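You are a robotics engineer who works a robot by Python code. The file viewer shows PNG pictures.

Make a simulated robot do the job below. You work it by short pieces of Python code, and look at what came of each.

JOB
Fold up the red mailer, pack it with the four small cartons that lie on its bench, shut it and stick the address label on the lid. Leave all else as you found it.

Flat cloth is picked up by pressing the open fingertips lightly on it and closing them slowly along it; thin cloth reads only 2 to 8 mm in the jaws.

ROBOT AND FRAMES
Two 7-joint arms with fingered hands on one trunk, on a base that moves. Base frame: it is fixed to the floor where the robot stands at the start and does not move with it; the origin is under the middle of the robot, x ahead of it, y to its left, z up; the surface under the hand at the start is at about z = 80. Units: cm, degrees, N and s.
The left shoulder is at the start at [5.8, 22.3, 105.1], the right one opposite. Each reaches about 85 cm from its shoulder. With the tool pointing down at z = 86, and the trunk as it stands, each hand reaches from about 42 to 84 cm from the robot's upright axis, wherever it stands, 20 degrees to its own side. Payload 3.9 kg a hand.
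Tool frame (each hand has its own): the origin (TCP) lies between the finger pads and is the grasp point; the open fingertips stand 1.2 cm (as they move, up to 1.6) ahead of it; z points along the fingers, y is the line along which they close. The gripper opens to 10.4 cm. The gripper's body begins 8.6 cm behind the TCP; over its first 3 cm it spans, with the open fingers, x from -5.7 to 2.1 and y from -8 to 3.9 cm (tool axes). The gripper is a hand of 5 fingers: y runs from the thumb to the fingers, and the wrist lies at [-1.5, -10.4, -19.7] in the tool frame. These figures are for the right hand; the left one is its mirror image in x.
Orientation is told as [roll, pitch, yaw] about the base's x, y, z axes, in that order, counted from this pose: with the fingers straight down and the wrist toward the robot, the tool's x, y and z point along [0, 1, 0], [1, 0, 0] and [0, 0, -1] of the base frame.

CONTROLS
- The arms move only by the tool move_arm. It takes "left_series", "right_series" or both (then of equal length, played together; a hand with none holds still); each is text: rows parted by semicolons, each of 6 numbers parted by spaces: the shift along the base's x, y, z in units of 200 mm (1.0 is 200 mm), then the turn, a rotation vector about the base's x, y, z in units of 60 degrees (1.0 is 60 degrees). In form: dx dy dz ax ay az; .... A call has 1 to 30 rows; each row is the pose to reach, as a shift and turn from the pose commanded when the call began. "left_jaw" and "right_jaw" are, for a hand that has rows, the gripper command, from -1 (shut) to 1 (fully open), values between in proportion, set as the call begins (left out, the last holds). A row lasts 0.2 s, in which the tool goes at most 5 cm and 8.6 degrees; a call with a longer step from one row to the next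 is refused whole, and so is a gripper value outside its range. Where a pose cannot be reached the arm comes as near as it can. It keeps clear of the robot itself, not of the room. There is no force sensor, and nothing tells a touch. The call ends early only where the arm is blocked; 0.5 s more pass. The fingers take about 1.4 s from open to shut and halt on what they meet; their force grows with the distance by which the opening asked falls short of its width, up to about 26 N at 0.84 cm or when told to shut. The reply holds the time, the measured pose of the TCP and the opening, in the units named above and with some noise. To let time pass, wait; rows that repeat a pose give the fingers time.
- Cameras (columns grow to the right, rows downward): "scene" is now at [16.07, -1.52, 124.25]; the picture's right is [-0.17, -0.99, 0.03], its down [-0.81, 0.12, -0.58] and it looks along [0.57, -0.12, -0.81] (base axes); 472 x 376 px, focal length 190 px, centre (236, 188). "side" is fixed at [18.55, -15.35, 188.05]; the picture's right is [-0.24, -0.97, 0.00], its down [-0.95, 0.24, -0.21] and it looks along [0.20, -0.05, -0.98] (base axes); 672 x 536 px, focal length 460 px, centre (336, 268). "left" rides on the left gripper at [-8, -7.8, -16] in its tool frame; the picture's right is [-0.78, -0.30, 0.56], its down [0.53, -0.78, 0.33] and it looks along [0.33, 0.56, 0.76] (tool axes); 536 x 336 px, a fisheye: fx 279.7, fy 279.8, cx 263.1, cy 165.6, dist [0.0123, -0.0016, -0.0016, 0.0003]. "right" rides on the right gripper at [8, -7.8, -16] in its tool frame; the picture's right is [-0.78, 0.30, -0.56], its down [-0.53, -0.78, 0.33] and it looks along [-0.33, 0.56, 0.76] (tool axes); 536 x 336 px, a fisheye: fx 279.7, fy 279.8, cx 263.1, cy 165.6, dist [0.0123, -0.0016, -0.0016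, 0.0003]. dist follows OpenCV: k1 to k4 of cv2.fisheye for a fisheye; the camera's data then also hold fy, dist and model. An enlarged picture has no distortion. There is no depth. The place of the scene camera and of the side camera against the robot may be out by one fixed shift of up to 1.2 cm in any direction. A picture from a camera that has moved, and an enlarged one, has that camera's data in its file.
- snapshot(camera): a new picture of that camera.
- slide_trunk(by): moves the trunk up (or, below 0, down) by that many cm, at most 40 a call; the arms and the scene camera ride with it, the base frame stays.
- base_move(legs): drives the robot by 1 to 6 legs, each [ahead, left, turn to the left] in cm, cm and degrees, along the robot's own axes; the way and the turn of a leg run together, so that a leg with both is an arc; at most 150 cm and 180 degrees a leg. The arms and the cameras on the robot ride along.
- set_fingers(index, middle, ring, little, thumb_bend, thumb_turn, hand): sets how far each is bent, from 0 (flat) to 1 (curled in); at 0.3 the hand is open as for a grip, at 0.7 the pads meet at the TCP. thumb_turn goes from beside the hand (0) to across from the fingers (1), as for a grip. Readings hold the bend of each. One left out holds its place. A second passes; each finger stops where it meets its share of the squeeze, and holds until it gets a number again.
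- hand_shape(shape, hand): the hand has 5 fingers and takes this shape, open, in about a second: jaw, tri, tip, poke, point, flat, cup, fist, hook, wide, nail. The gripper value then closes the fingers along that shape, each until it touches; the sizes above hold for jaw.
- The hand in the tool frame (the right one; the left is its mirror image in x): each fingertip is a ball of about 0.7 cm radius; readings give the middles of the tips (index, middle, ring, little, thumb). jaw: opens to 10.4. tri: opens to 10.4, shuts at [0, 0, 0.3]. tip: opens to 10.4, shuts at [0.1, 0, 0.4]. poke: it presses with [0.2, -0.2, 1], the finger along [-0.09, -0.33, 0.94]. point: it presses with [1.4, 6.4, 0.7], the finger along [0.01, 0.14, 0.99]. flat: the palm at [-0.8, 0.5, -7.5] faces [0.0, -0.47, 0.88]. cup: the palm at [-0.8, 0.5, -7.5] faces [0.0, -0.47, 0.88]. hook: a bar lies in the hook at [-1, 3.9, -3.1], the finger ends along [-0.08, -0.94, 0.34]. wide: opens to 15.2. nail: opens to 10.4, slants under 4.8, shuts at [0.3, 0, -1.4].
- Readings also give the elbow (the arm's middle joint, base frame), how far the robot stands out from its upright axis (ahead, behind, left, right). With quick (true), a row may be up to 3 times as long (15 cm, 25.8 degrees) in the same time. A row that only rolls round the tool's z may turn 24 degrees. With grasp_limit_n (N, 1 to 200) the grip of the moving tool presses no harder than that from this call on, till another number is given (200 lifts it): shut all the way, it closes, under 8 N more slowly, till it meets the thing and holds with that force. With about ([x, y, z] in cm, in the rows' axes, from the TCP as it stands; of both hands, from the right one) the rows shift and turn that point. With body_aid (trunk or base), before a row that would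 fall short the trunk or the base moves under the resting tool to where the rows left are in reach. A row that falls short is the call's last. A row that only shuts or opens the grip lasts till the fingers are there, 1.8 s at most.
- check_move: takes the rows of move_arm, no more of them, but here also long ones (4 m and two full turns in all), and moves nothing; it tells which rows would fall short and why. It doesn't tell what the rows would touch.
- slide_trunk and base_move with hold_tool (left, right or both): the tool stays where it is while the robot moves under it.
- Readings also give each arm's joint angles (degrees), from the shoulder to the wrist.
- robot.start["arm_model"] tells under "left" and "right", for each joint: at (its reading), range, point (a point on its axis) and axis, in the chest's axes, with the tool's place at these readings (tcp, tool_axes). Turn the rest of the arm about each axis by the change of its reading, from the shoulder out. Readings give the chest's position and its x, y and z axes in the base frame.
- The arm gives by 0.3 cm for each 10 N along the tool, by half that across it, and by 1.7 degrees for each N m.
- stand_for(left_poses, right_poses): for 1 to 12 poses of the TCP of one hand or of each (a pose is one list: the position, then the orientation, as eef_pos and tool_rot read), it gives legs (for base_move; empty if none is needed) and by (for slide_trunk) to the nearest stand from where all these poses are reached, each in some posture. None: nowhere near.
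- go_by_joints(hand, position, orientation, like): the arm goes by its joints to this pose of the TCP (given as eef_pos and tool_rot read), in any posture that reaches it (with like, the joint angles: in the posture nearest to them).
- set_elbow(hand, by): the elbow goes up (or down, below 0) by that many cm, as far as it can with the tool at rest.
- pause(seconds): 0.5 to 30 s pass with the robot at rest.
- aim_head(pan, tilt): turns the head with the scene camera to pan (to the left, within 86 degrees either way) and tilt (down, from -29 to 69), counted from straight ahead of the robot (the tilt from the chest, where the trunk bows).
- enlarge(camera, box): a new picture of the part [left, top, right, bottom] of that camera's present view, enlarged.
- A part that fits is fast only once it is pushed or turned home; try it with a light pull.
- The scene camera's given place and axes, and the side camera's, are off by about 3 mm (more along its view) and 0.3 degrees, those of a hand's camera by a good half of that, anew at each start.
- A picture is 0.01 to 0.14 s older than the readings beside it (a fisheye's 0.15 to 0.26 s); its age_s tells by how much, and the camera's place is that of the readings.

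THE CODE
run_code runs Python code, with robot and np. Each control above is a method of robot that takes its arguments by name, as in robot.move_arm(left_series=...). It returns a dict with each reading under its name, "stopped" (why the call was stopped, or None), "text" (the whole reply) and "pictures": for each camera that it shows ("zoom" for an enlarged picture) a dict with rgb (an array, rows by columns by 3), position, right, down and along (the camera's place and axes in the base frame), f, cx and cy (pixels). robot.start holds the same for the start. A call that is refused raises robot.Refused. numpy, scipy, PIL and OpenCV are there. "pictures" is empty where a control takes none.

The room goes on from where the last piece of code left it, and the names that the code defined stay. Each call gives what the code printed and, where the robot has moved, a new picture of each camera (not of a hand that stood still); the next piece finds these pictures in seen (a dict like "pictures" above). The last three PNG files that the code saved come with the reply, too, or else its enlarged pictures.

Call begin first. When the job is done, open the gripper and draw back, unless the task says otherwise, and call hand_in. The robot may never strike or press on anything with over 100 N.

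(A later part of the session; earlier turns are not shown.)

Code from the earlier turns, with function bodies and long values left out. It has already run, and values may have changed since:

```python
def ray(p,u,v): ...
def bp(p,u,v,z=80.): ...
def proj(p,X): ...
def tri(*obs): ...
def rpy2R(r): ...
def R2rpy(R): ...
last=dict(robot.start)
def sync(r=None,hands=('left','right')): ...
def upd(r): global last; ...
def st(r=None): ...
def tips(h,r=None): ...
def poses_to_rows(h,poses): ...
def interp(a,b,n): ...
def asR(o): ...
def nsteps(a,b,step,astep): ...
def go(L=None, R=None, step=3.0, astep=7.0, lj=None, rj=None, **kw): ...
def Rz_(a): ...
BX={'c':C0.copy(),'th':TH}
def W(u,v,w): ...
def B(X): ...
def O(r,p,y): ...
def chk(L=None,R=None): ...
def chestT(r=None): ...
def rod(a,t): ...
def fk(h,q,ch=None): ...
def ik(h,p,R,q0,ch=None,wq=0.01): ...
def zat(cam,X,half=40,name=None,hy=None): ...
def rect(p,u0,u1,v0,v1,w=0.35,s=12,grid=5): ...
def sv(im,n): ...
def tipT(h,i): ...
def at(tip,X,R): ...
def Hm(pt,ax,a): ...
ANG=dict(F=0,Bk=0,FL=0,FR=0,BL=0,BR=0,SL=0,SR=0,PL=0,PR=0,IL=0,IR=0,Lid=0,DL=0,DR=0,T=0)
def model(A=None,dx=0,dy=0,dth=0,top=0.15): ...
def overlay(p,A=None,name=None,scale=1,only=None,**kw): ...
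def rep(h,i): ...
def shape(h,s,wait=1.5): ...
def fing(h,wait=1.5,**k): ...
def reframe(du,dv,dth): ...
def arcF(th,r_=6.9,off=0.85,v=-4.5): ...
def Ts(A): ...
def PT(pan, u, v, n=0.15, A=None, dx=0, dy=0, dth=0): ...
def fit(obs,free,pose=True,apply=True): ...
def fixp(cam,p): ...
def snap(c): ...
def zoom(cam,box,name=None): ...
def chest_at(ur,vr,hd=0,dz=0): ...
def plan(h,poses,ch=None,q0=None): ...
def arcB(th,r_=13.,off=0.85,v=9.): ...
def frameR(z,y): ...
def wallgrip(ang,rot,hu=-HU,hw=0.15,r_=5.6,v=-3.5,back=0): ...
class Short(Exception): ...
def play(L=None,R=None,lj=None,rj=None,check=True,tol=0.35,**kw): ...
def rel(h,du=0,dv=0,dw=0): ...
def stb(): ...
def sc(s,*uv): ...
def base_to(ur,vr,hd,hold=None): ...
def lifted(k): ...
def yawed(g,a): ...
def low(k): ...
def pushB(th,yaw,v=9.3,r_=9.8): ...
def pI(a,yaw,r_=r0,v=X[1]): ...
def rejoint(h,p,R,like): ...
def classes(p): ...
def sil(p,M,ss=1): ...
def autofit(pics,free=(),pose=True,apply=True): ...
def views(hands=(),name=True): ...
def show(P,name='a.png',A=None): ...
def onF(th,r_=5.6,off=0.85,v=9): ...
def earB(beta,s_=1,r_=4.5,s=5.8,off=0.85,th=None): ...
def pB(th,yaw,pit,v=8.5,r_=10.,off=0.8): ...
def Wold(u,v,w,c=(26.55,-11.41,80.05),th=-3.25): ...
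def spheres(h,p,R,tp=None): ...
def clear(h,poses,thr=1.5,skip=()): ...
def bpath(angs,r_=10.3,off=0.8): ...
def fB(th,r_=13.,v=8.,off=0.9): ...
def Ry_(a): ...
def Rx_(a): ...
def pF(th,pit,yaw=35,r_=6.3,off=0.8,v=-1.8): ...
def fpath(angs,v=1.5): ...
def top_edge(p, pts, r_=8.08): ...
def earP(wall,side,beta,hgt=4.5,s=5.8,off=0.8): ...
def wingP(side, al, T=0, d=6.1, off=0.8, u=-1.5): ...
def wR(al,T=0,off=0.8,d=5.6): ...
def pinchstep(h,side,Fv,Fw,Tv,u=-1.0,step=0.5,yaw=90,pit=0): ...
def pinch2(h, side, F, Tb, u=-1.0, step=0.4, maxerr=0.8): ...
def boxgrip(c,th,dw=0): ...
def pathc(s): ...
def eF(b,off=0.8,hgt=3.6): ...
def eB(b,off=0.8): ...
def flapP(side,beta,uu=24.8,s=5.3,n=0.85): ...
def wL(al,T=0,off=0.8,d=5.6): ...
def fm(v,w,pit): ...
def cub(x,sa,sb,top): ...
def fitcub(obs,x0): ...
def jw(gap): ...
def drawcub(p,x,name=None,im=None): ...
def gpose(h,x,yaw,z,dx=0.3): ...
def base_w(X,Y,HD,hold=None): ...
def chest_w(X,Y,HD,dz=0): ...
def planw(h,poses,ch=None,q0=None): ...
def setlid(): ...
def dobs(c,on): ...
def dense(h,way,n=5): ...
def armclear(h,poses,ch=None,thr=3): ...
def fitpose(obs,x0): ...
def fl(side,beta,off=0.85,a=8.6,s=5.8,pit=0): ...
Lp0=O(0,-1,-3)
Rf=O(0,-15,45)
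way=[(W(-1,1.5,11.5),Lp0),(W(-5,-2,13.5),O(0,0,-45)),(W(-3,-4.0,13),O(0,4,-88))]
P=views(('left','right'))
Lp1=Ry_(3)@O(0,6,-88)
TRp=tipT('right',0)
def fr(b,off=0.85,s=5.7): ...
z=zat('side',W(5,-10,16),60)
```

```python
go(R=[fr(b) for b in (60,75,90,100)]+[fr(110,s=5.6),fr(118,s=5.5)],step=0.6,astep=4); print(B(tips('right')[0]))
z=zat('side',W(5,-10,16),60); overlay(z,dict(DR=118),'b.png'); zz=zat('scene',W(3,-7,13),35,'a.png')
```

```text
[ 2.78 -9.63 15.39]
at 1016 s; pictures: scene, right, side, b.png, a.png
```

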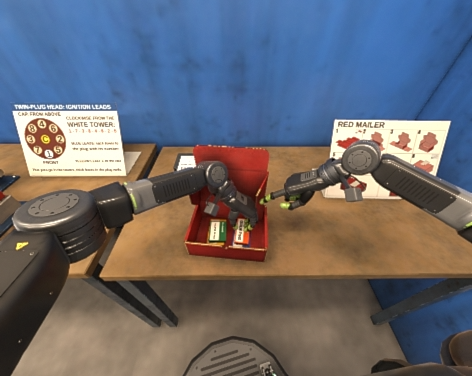

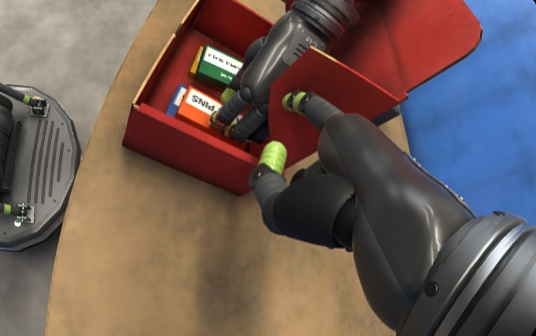

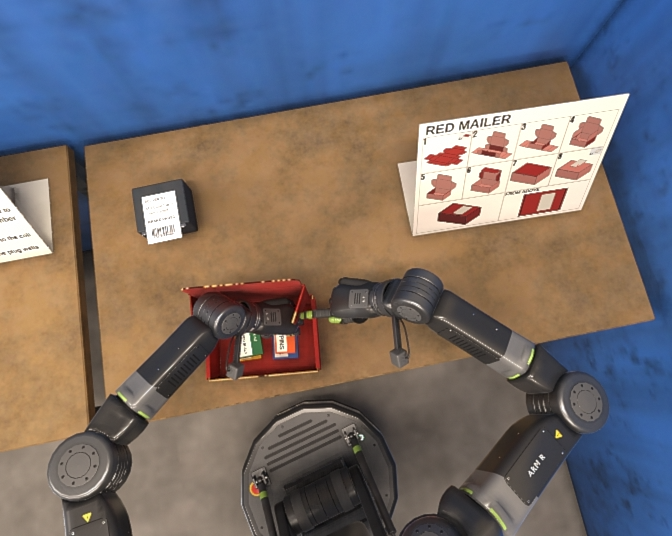

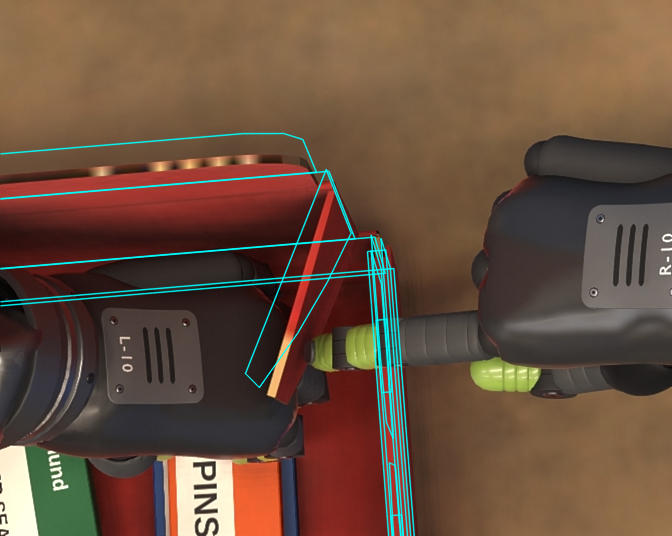

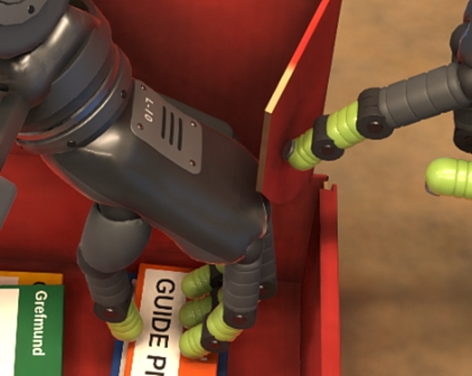

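```python
go(R=[fr(b) for b in (100,85,70)],step=1.0,astep=5)
z=zat('side',W(5,-10,16),60); overlay(z,dict(DR=75,Bk=89,Lid=3),'a.png')
go(L=rel('left',0,0,1.2),step=0.5); go(L=(W(0.7,-2.1,4.7),Lp1),step=0.7); go(L=(W(0.7,-2.1,3.55),Lp1),step=0.3,tol=2); print(B(last['left_eef_pos']),B(tips('left'))[[0,1,4]].round(2).tolist())
go(R=[fr(b) for b in (85,100)]+[fr(110,s=5.6),fr(118,s=5.5),fr(126,s=5.5)],step=0.5,astep=4); print(B(tips('right')[0]),B(flapP(-1,126,23.5,5.5,-0.85)),last['right_fingertips'][0])
z=zat('side',W(5,-10,16),60); overlay(z,dict(DR=126),'b.png'); zz=zat('scene',W(3,-7,13),35,'c.png')
```

```text
left off by [ 0.27  0.2  -0.1 ] 0.2
left off by [ 0.31  0.18 -0.09] 0.1
[ 0.85 -2.26  4.  ] [[0.18, -3.46, 3.64], [1.92, -3.41, 3.52], [0.81, -0.64, 3.83]]
[ 3.31 -8.39 15.87] [ 3.06 -8.17 15.93] [1.52, 9.45, -2.42]
at 1025 s; pictures: scene, right, left, side, a.png, b.png, c.png
```

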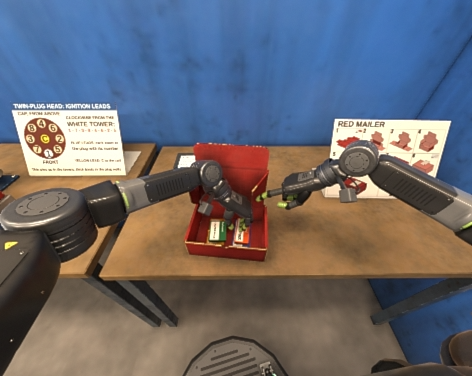

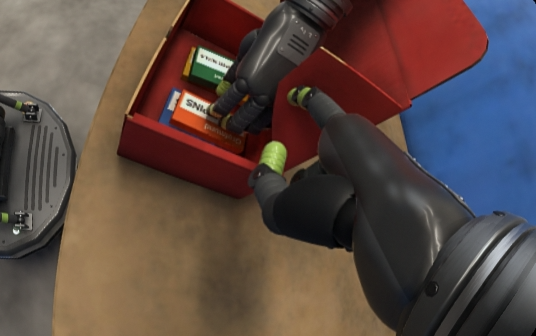

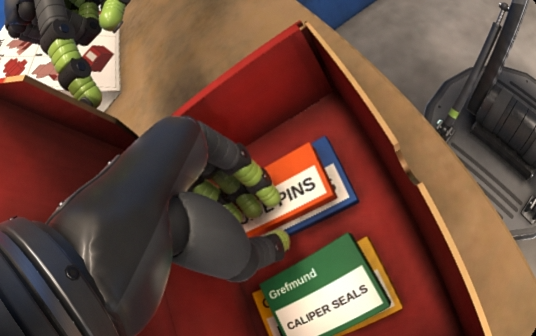

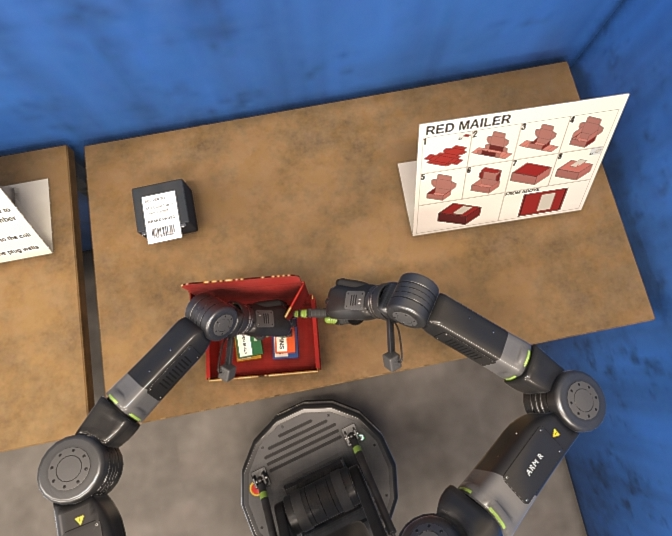

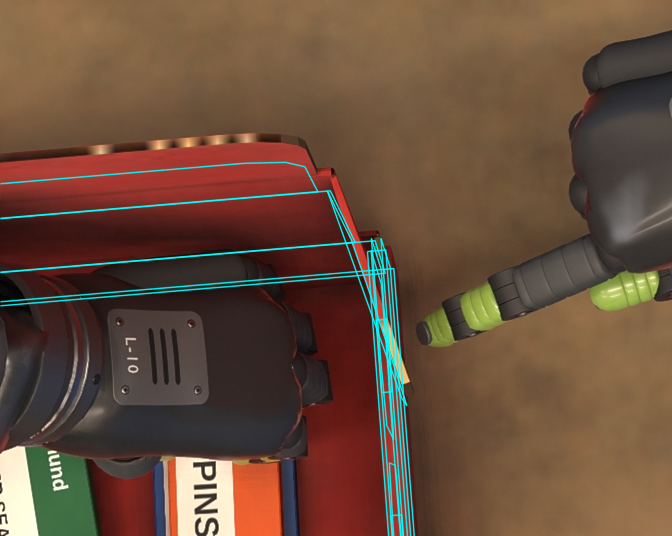

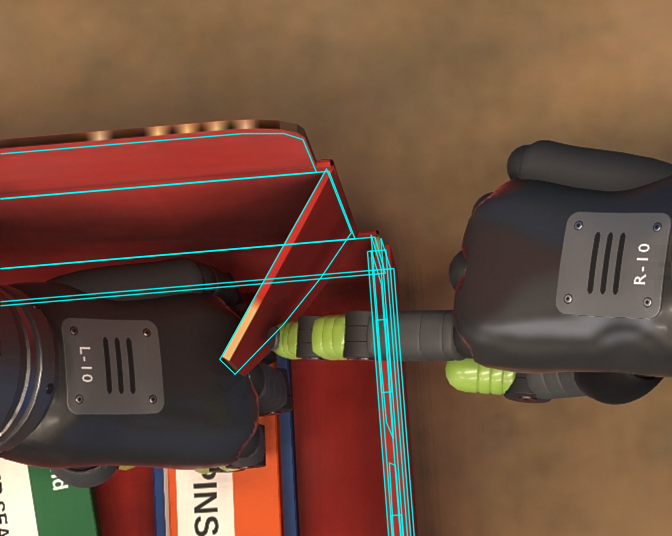

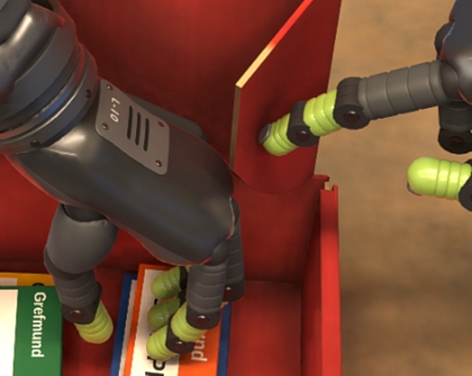

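```python
go(R=[fr(129,s=5.5)],step=0.3,astep=4)
go(R=[fr(b) for b in (110,90,75)]+[fr(75,4)],step=1.2,astep=5)
go(R=[at(TRp,W(6,-26,18),O(0,0,85))],step=2.5)
go(L=rel('left',0,0,1.5),step=0.5)
go(L=[(W(0,-3,11.5),Lp1),(W(-5,-3,13.5),O(0,2,-80)),(W(-13,0,15),O(0,0,-45)),(W(-18,16,17),O(0,-5,-30))],step=2,astep=6); stb()
ANG.update(DR=88,DL=88,Bk=87,Lid=1)
P=views(('left','right')); autofit(P,['Bk','Lid','DR','DL']); show(P); z=zat('side',W(3,0,14),85); overlay(z,{},'c.png');
```

```text
left tcp [-18.   16.1  16.9] rpy [  0.  -5. -30.] wr [-28.  24.  36.] el [-45.  47.  41.] q [ 110.   64. -113.  142.   63.  -44.   40.]
right tcp [  7.  -35.7  15.5] rpy [ 0. -0. 85.] wr [  8. -46.  35.] el [-21. -56.  35.] q [ 35.  85. -31.  90. 119. -75. -66.]
robot [-44.8  -6.2  -0. ] hd 19.6 chest z 117.41 t 1035.4
fit {'Bk': 87.8, 'Lid': 0.5, 'DR': 88.0, 'DL': 89.5} [0.   0.15 0.2 ] cost 0.220
{'c': array([29.25, -1.79, 80.05]), 'th': np.float64(-9.100000000000001)}
at 1035 s; pictures: scene, right, left, side, a.png, c.png
```

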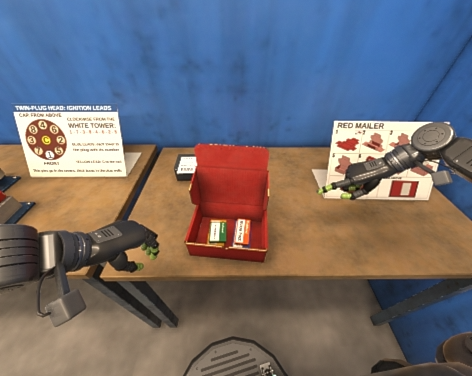

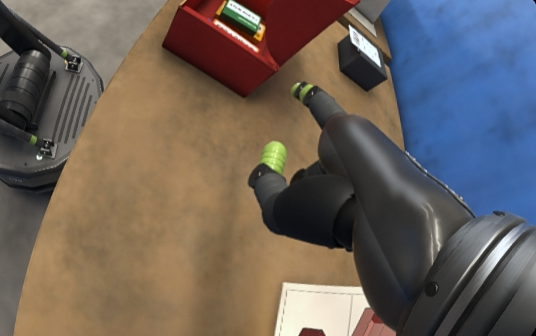

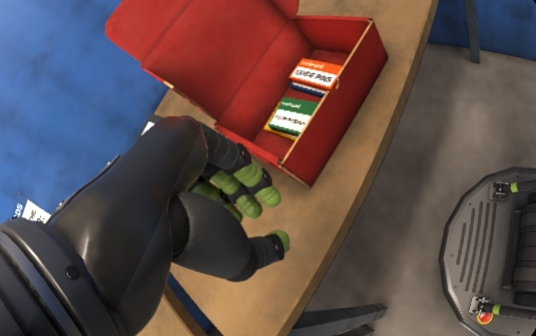

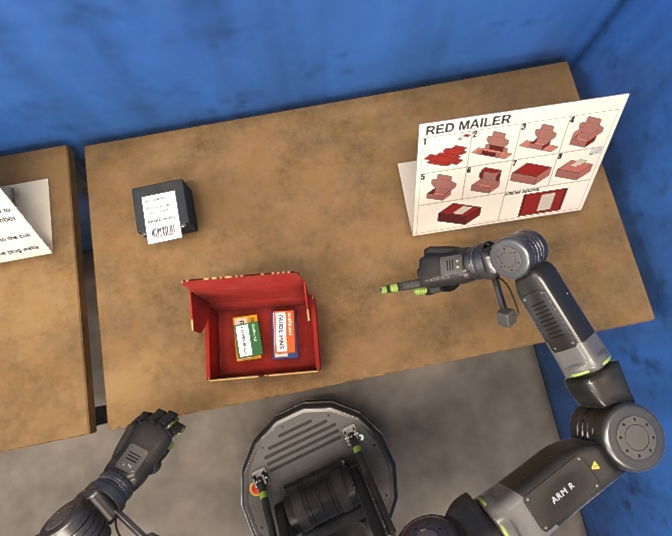

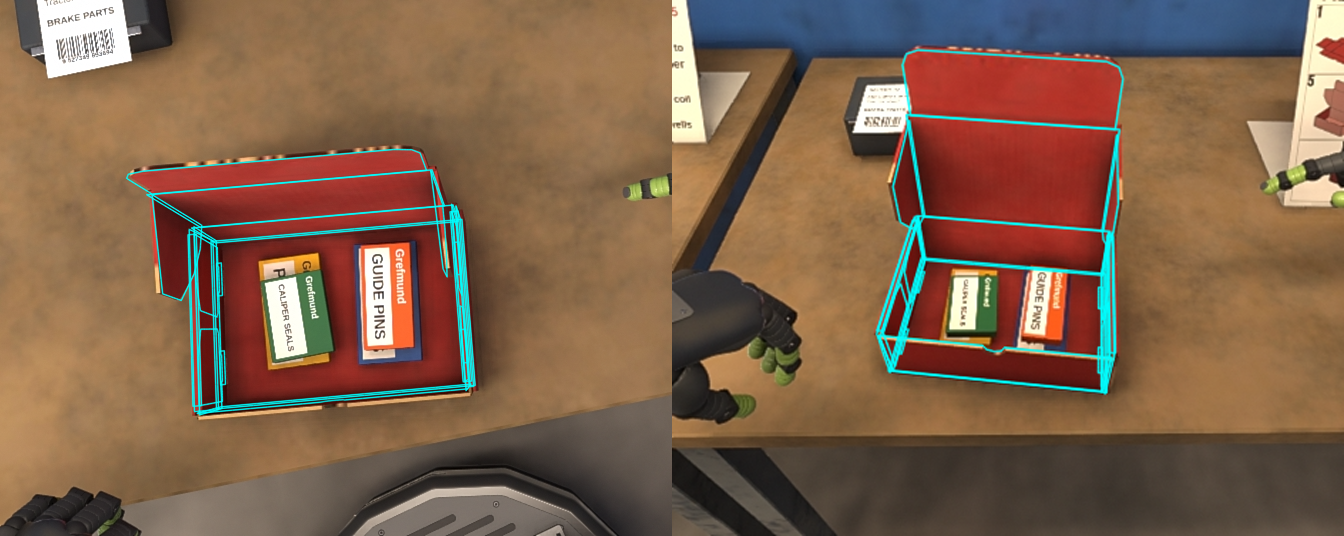

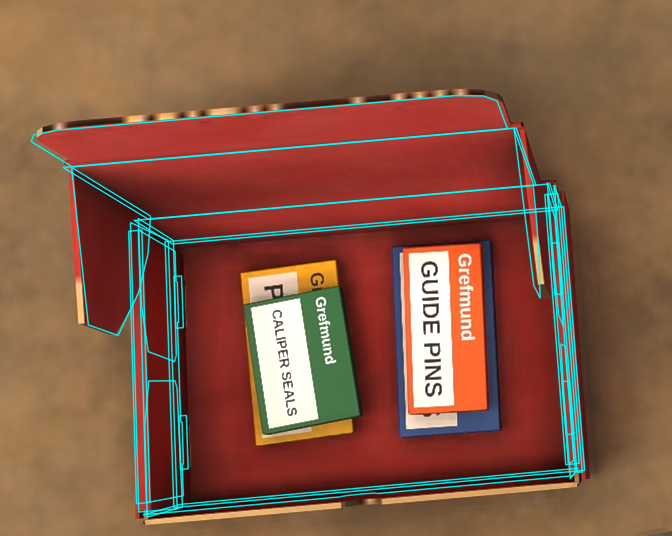

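```python
upd(robot.hand_shape(shape='flat',hand='left')); shape('right','point',2.0); upd(robot.pause(seconds=1.0))
TMl=tipT('left',1); TRp=tipT('right',0); print(TMl,TRp)
AT=dict(Bk=85,Lid=5)
def lidP(a,v=0,n=0.85,A=None): return PT('Lid',15.9+a,v,n=n,A=A or AT)
def tuckP(T,d=6.2,v=0,n=-0.85,A=None): return PT('T',30.8+d,v,n=n,A={**(A or AT),'T':T})
Rb=O(0,-56,-12)
wl=[at(TMl,W(-12,8,19),O(0,-35,-22)),at(TMl,W(-4,1,20),Rb),at(TMl,lidP(13.5,n=3),Rb),at(TMl,lidP(13.5),Rb)]
planw('left',wl); chk(L=wl)
def tk(T,d=6.2,n=-0.85): return at(TRp,tuckP(T,d,n=n),O(0,np.interp(T,[0,60,108],[6,0,-8]),20))
wr=[at(TRp,W(8,-24,30),O(0,0,55)),at(TRp,W(11,-12,35),O(0,4,30)),at(TRp,W(11,0,34),O(0,6,20)),tk(0,n=-2.3)]
planw('right',wr+[tk(T) for T in (0,45,90,108)]); chk(R=wr+[tk(T) for T in (0,45,90,108)])
```

```text
right point [0.29, 1.0, 1.0, 1.0, 0.99, 0.87] [[1.45, 6.19, -0.01], [-1.0, -0.71, -5.69], [-2.51, -1.0, -6.36], [-3.72, -1.06, -6.75], [1.63, 3.1, -2.68]]
[ 1.12 10.27 -1.45] [ 1.45  6.19 -0.01]
tcp [12. 11. 92.] err 3.2 [  57.   64. -104.  143.  -37.  -42.   92.] wr [-2. 24. 99.] el [-11.  52. 107.] sh [-18.  21. 117.]
tcp [21.  0. 91.] err 0.0 [ 44.  31. -98. 125. -56. -66.  93.] wr [ 1. 10. 93.] el [-2. 40. 95.] sh [-18.  21. 117.]
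tcp [30. -2. 93.] err 0.0 [ 52.  24. -92. 112. -46. -59.  94.] wr [10.  7. 95.] el [ 3. 37. 97.] sh [-18.  21. 117.]
tcp [32. -2. 93.] err 0.0 [ 54.  22. -91. 108. -44. -56.  96.] wr [12.  7. 95.] el [ 4. 36. 98.] sh [-18.  21. 117.]
left hand would fall short: row 1, 2 (row 1: joint 4 at its end (1 is at the shoulder); short by 7.4 cm and 28.0 degrees; another posture of the arm reaches the last pose; with body_aid the robot looks for a place from which the rows are in reach)
left fingertips at the last pose, as now bent (base frame): [[35.0, -4.7, 101.7], [36.9, -2.9, 101.8], [36.7, -0.5, 101.9], [35.3, 2.4, 100.7], [30.2, -5.9, 99.8]]
tcp [ 30. -32. 110.] err 0.0 [ 53.  83. -24. 107. 102. -81. -12.] wr [ 24. -41. 130.] el [  0. -54. 116.] sh [-10. -23. 117.]
tcp [ 33. -19. 115.] err 0.0 [  83.   52.  -40.  109.   75. -107.   35.] wr [ 25. -24. 136.] el [ 15. -44. 115.] sh [-10. -23. 117.]
tcp [ 34.  -6. 115.] err 0.0 [  89.   31.  -51.  101.   64. -113.   55.] wr [ 26.  -9. 135.] el [ 21. -33. 117.] sh [-10. -23. 117.]
tcp [ 34.  -6. 110.] err 0.0 [  84.   33.  -53.  106.   61. -109.   57.] wr [ 26.  -9. 131.] el [ 21. -34. 114.] sh [-10. -23. 117.]
tcp [ 33.  -6. 110.] err 0.0 [  83.   33.  -52.  109.   62. -111.   59.] wr [ 25.  -9. 131.] el [ 21. -34. 114.] sh [-10. -23. 117.]
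tcp [ 28.  -5. 108.] err 0.0 [  80.   34.  -53.  122.   59. -113.   69.] wr [ 19.  -8. 128.] el [ 20. -34. 113.] sh [-10. -23. 117.]
tcp [ 26.  -5. 104.] err 0.0 [  74.   36.  -58.  134.   48. -111.   75.] wr [ 14.  -9. 122.] el [ 19. -35. 109.] sh [-10. -23. 117.]
tcp [ 26.  -5. 101.] err 0.0 [  71.   38.  -62.  136.   40. -108.   76.] wr [ 13.  -9. 119.] el [ 18. -36. 108.] sh [-10. -23. 117.]
every row is in reach
right fingertips at the last pose, as now bent (base frame): [[31.5, -2.2, 102.1], [24.5, -6.0, 106.8], [24.4, -7.6, 107.3], [24.6, -8.8, 107.7], [28.1, -2.6, 104.4]]
at 1040 s; pictures: scene, right, left, side
```

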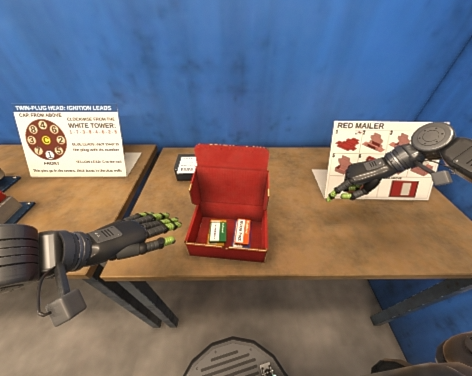

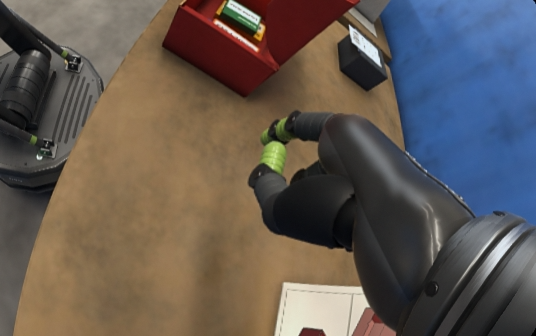

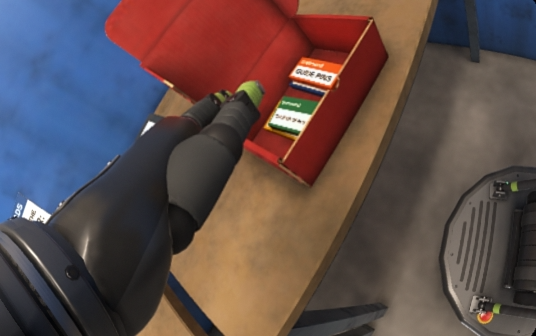

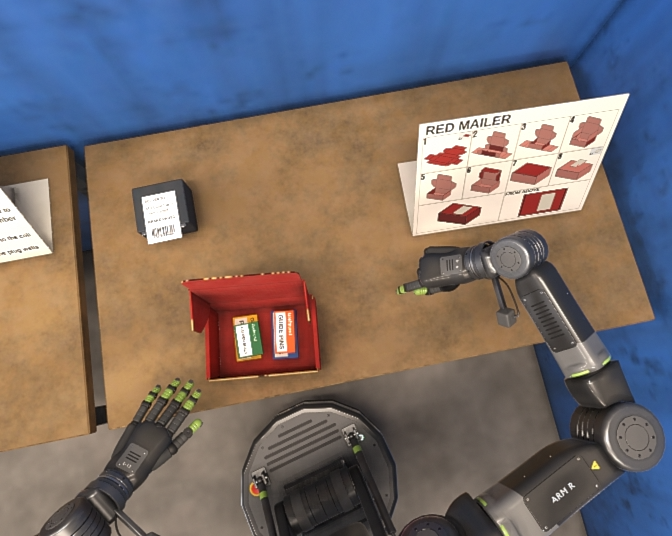

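```python
wl=[at(TMl,W(-3,1,22),O(0,-12,-22)),at(TMl,W(-1,0.5,21),O(0,-35,-14)),at(TMl,W(2,0,21.3),Rb)]
go(L=wl,step=2.5,astep=6)
TMl=tipT('left',1); print(TMl)
go(L=[at(TMl,lidP(13.5,n=2.8),Rb)],step=1.5)
go(R=wr[:3],step=3); stb()
z=zat('side',W(3,0,20),85); overlay(z,{},'a.png'); overlay(zat('left',W(8,0,22),100),{},'b.png'); overlay(zat('right',W(8,0,25),120),{},'c.png');
```

```text
[ 1.12 10.27 -1.45]
left tcp [ 1.2 -0.  12.5] rpy [ -1. -56. -12.] wr [-20.   6.  15.] el [-26.  34.  25.] q [  72.   20. -113.  112.  -40.  -72.  110.]
right tcp [ 5.8 -3.4 34.5] rpy [ 0.  6. 20.] wr [-2. -8. 55.] el [ -4. -34.  41.] q [  99.   36.  -65.  102.   73. -103.   59.]
robot [-44.9  -6.2  -0. ] hd 19.4 chest z 117.24 t 1049.0
at 1049 s; pictures: scene, right, left, side, a.png, b.png, c.png
```

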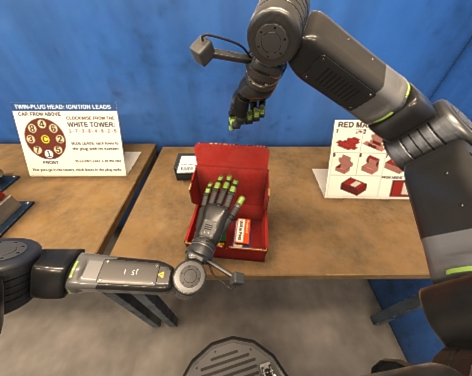

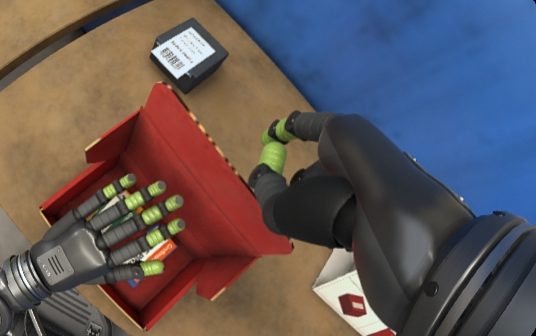

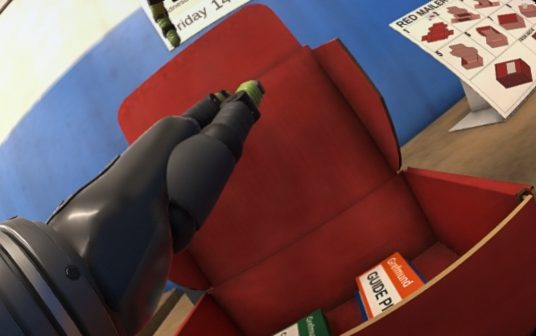

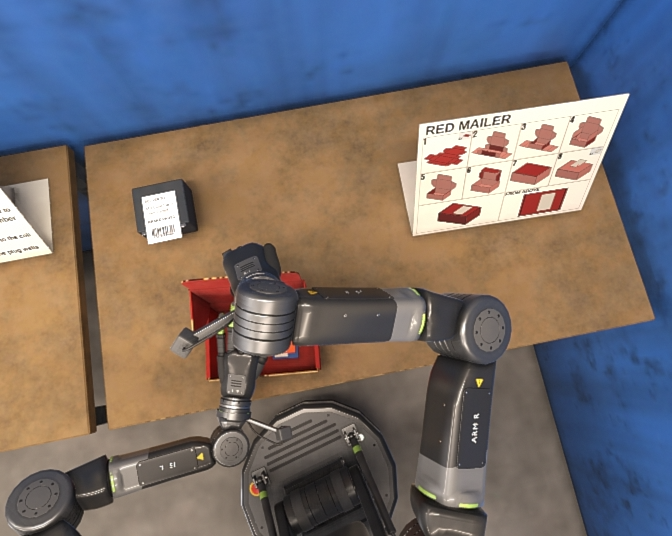

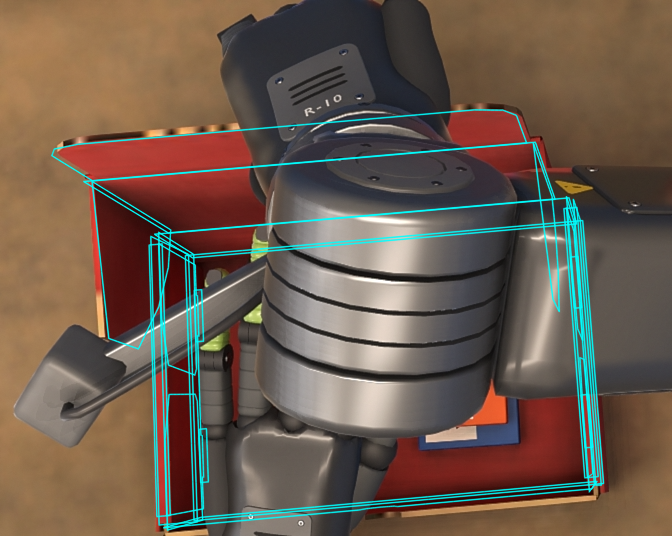

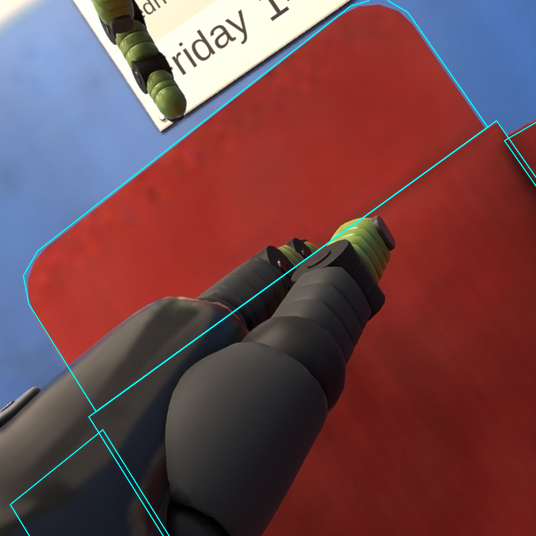

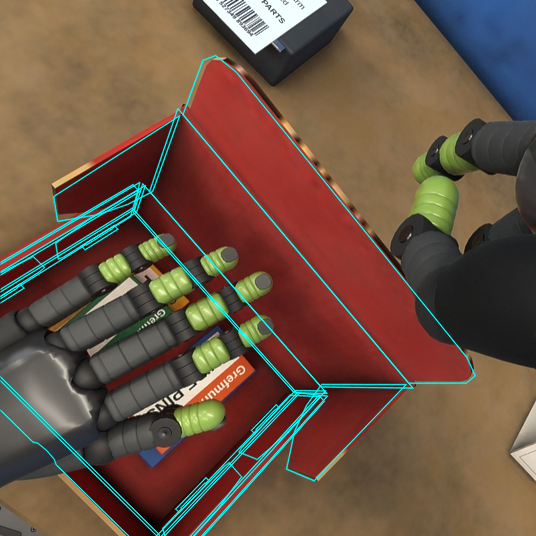

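```python
TRp=tipT('right',0)
go(L=[at(TMl,lidP(13.5,n=0.85),Rb)],step=0.6)
go(R=[tk(0,6.4,n=-2.3)],step=1.5)
go(R=[tk(0,6.4),tk(10,6.25),tk(20,6.1),tk(30,6.0),tk(45,5.9)],step=0.5,astep=3)
print(B(tips('right')[0]),B(tuckP(45,5.9)),B(tips('left')[1]))
A={**AT,'T':45}
overlay(zat('right',W(6,0,22),130),A,'a.png'); overlay(zat('scene',W(4,0,16),60),A,'b.png'); overlay(snap('left'),A,'c.png',1.4);
```

```text
[ 5.08 -0.11 28.12] [ 4.86 -0.   27.97] [ 7.25 -0.02 22.42]
at 1056 s; pictures: scene, right, left, side, a.png, b.png, c.png
```

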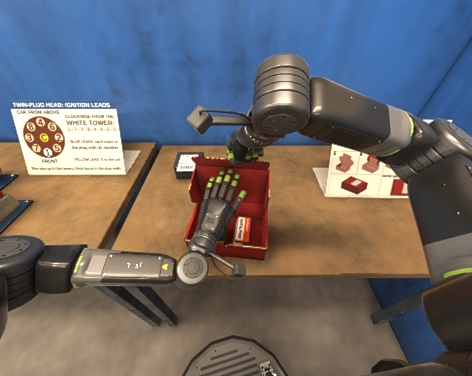

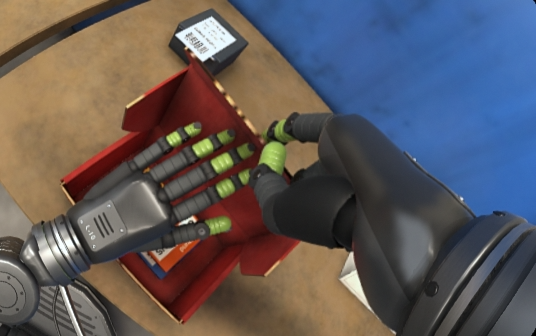

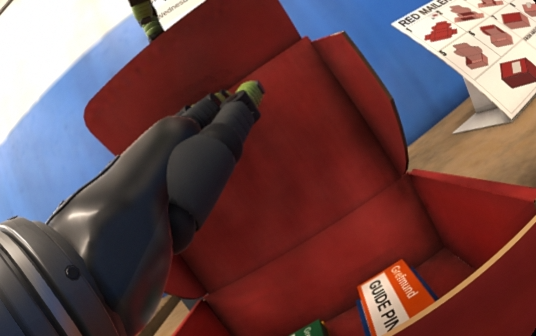

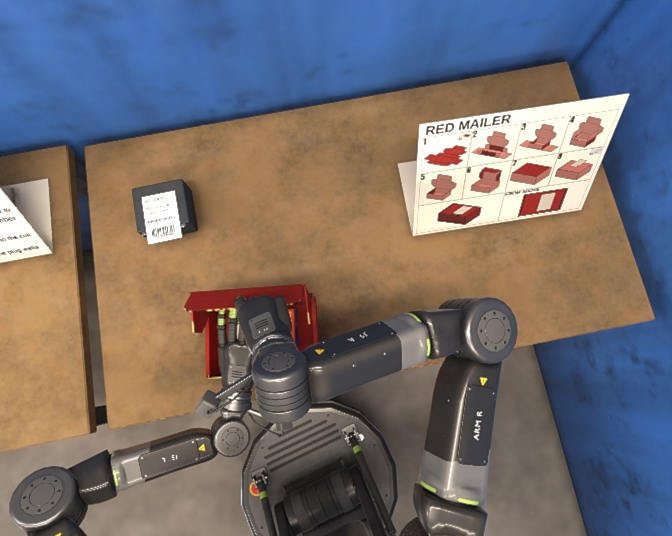

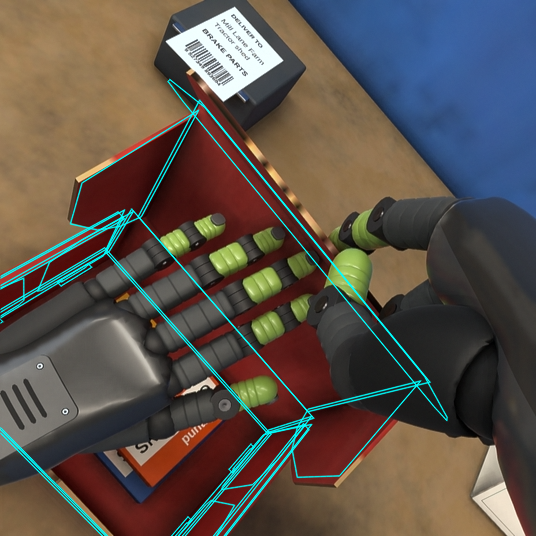

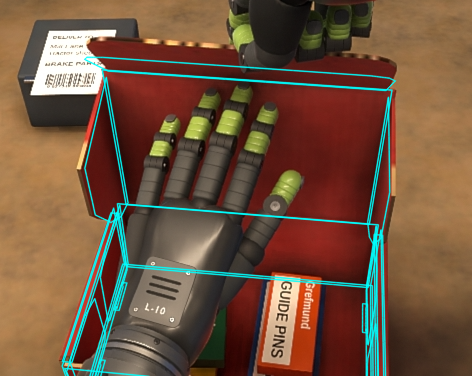

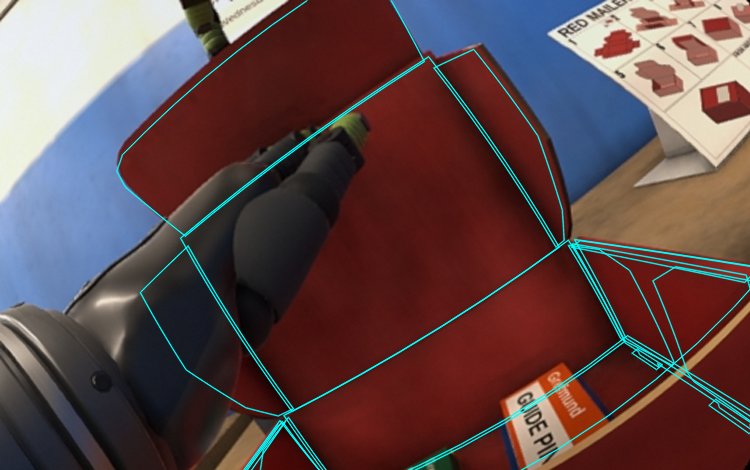

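```python
go(L=[at(TMl,lidP(12.8,n=0.95),Rb)],step=0.4); print(B(tips('left')[1]))
go(R=[tk(60,5.8),tk(75,5.8),tk(90,5.8),tk(102,5.8)],step=0.5,astep=3)
print(B(tips('right')[0]),B(tuckP(102,5.8)),B(tips('left')[1]))
A={**AT,'T':100}
overlay(zat('right',W(4,0,22),130),A,'a.png'); overlay(zat('scene',W(4,0,16),60),A,'b.png'); overlay(snap('left'),A,'c.png',1.4);
```

```text
[ 7.09 -0.   21.93]
[ 2.6  -0.07 23.04] [ 2.58  0.   22.82] [ 7.05  0.06 21.77]
at 1061 s; pictures: scene, right, left, side, a.png, b.png, c.png
```

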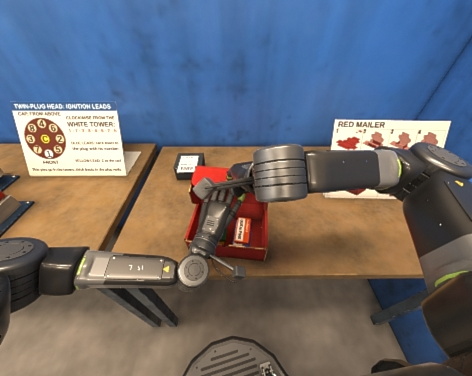

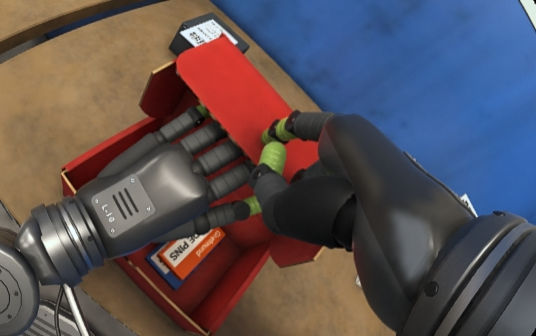

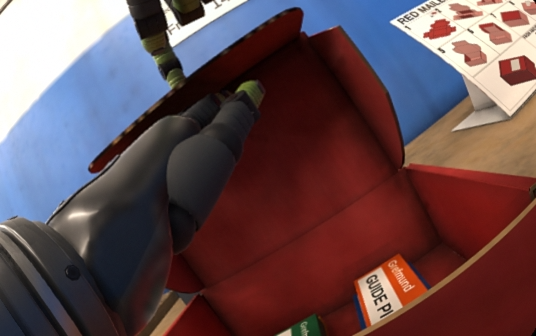

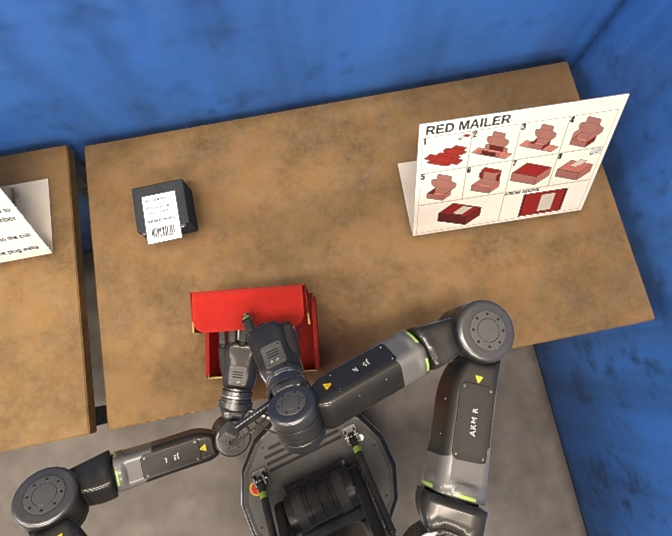

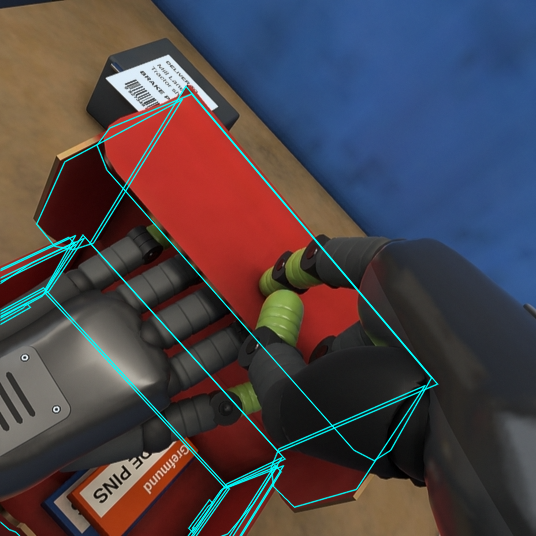

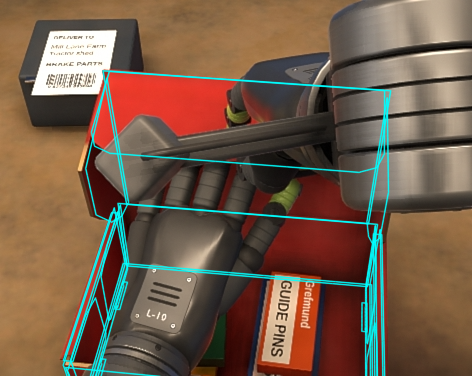

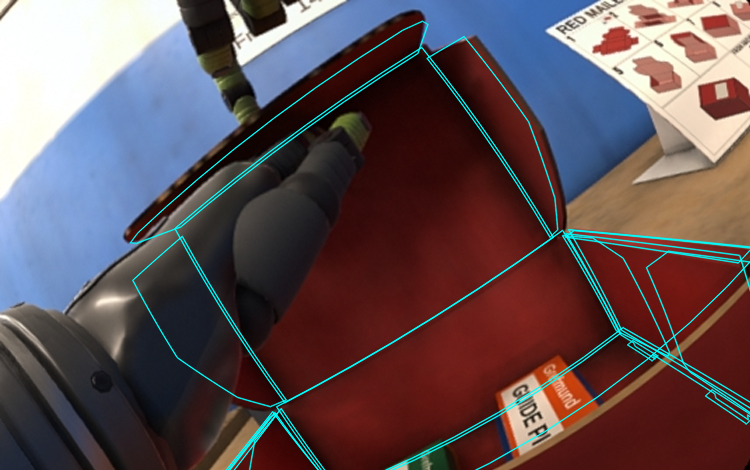

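```python
go(R=[tk(111,5.8)],step=0.4,astep=3)
go(R=[tk(90,5.8),tk(70,5.8),tk(55,5.8),tk(50,5.8,n=-4)],step=1.2)
go(L=[at(TMl,W(2,0,20),Rb),at(TMl,W(-4,1,19),O(0,-35,-14)),at(TMl,W(-5,3,20),O(0,-12,-22))],step=2,astep=6)
go(R=[at(TRp,W(2,-24,30),O(0,0,45))],step=3)
go(L=[at(TMl,W(-4,22,20),O(0,-5,-55))],step=3)
ANG.update(Bk=87,Lid=3,T=67)
P=views(('left','right')); autofit(P,['Bk','Lid','T','DL','DR']); show(P); overlay(P[2],{},'b.png',1.4); overlay(P[3],{},'c.png',1.4); stb()
```

```text
fit {'Bk': 87.8, 'Lid': 2.8, 'T': 71.0, 'DL': 88.2, 'DR': 89.0} [ 0.4 -0.1 -0.7] cost 0.320
{'c': array([29.63, -1.95, 80.05]), 'th': np.float64(-9.8)}
left tcp [-11.3  29.7  17.5] rpy [ -0.  -5. -54.] wr [-17.  40.  36.] el [-47.  47.  40.] q [ 108.   64. -111.  103.  127.  -51.  -51.]
right tcp [ -1.5 -29.3  29.9] rpy [ 0. -0. 46.] wr [ -8. -38.  50.] el [-26. -59.  38.] q [ 89.  97. -60. 126. 103. -74.   6.]
robot [-45.2  -6.7  -0. ] hd 20.1 chest z 117.28 t 1073.0
at 1073 s; pictures: scene, right, left, side, a.png, b.png, c.png
```

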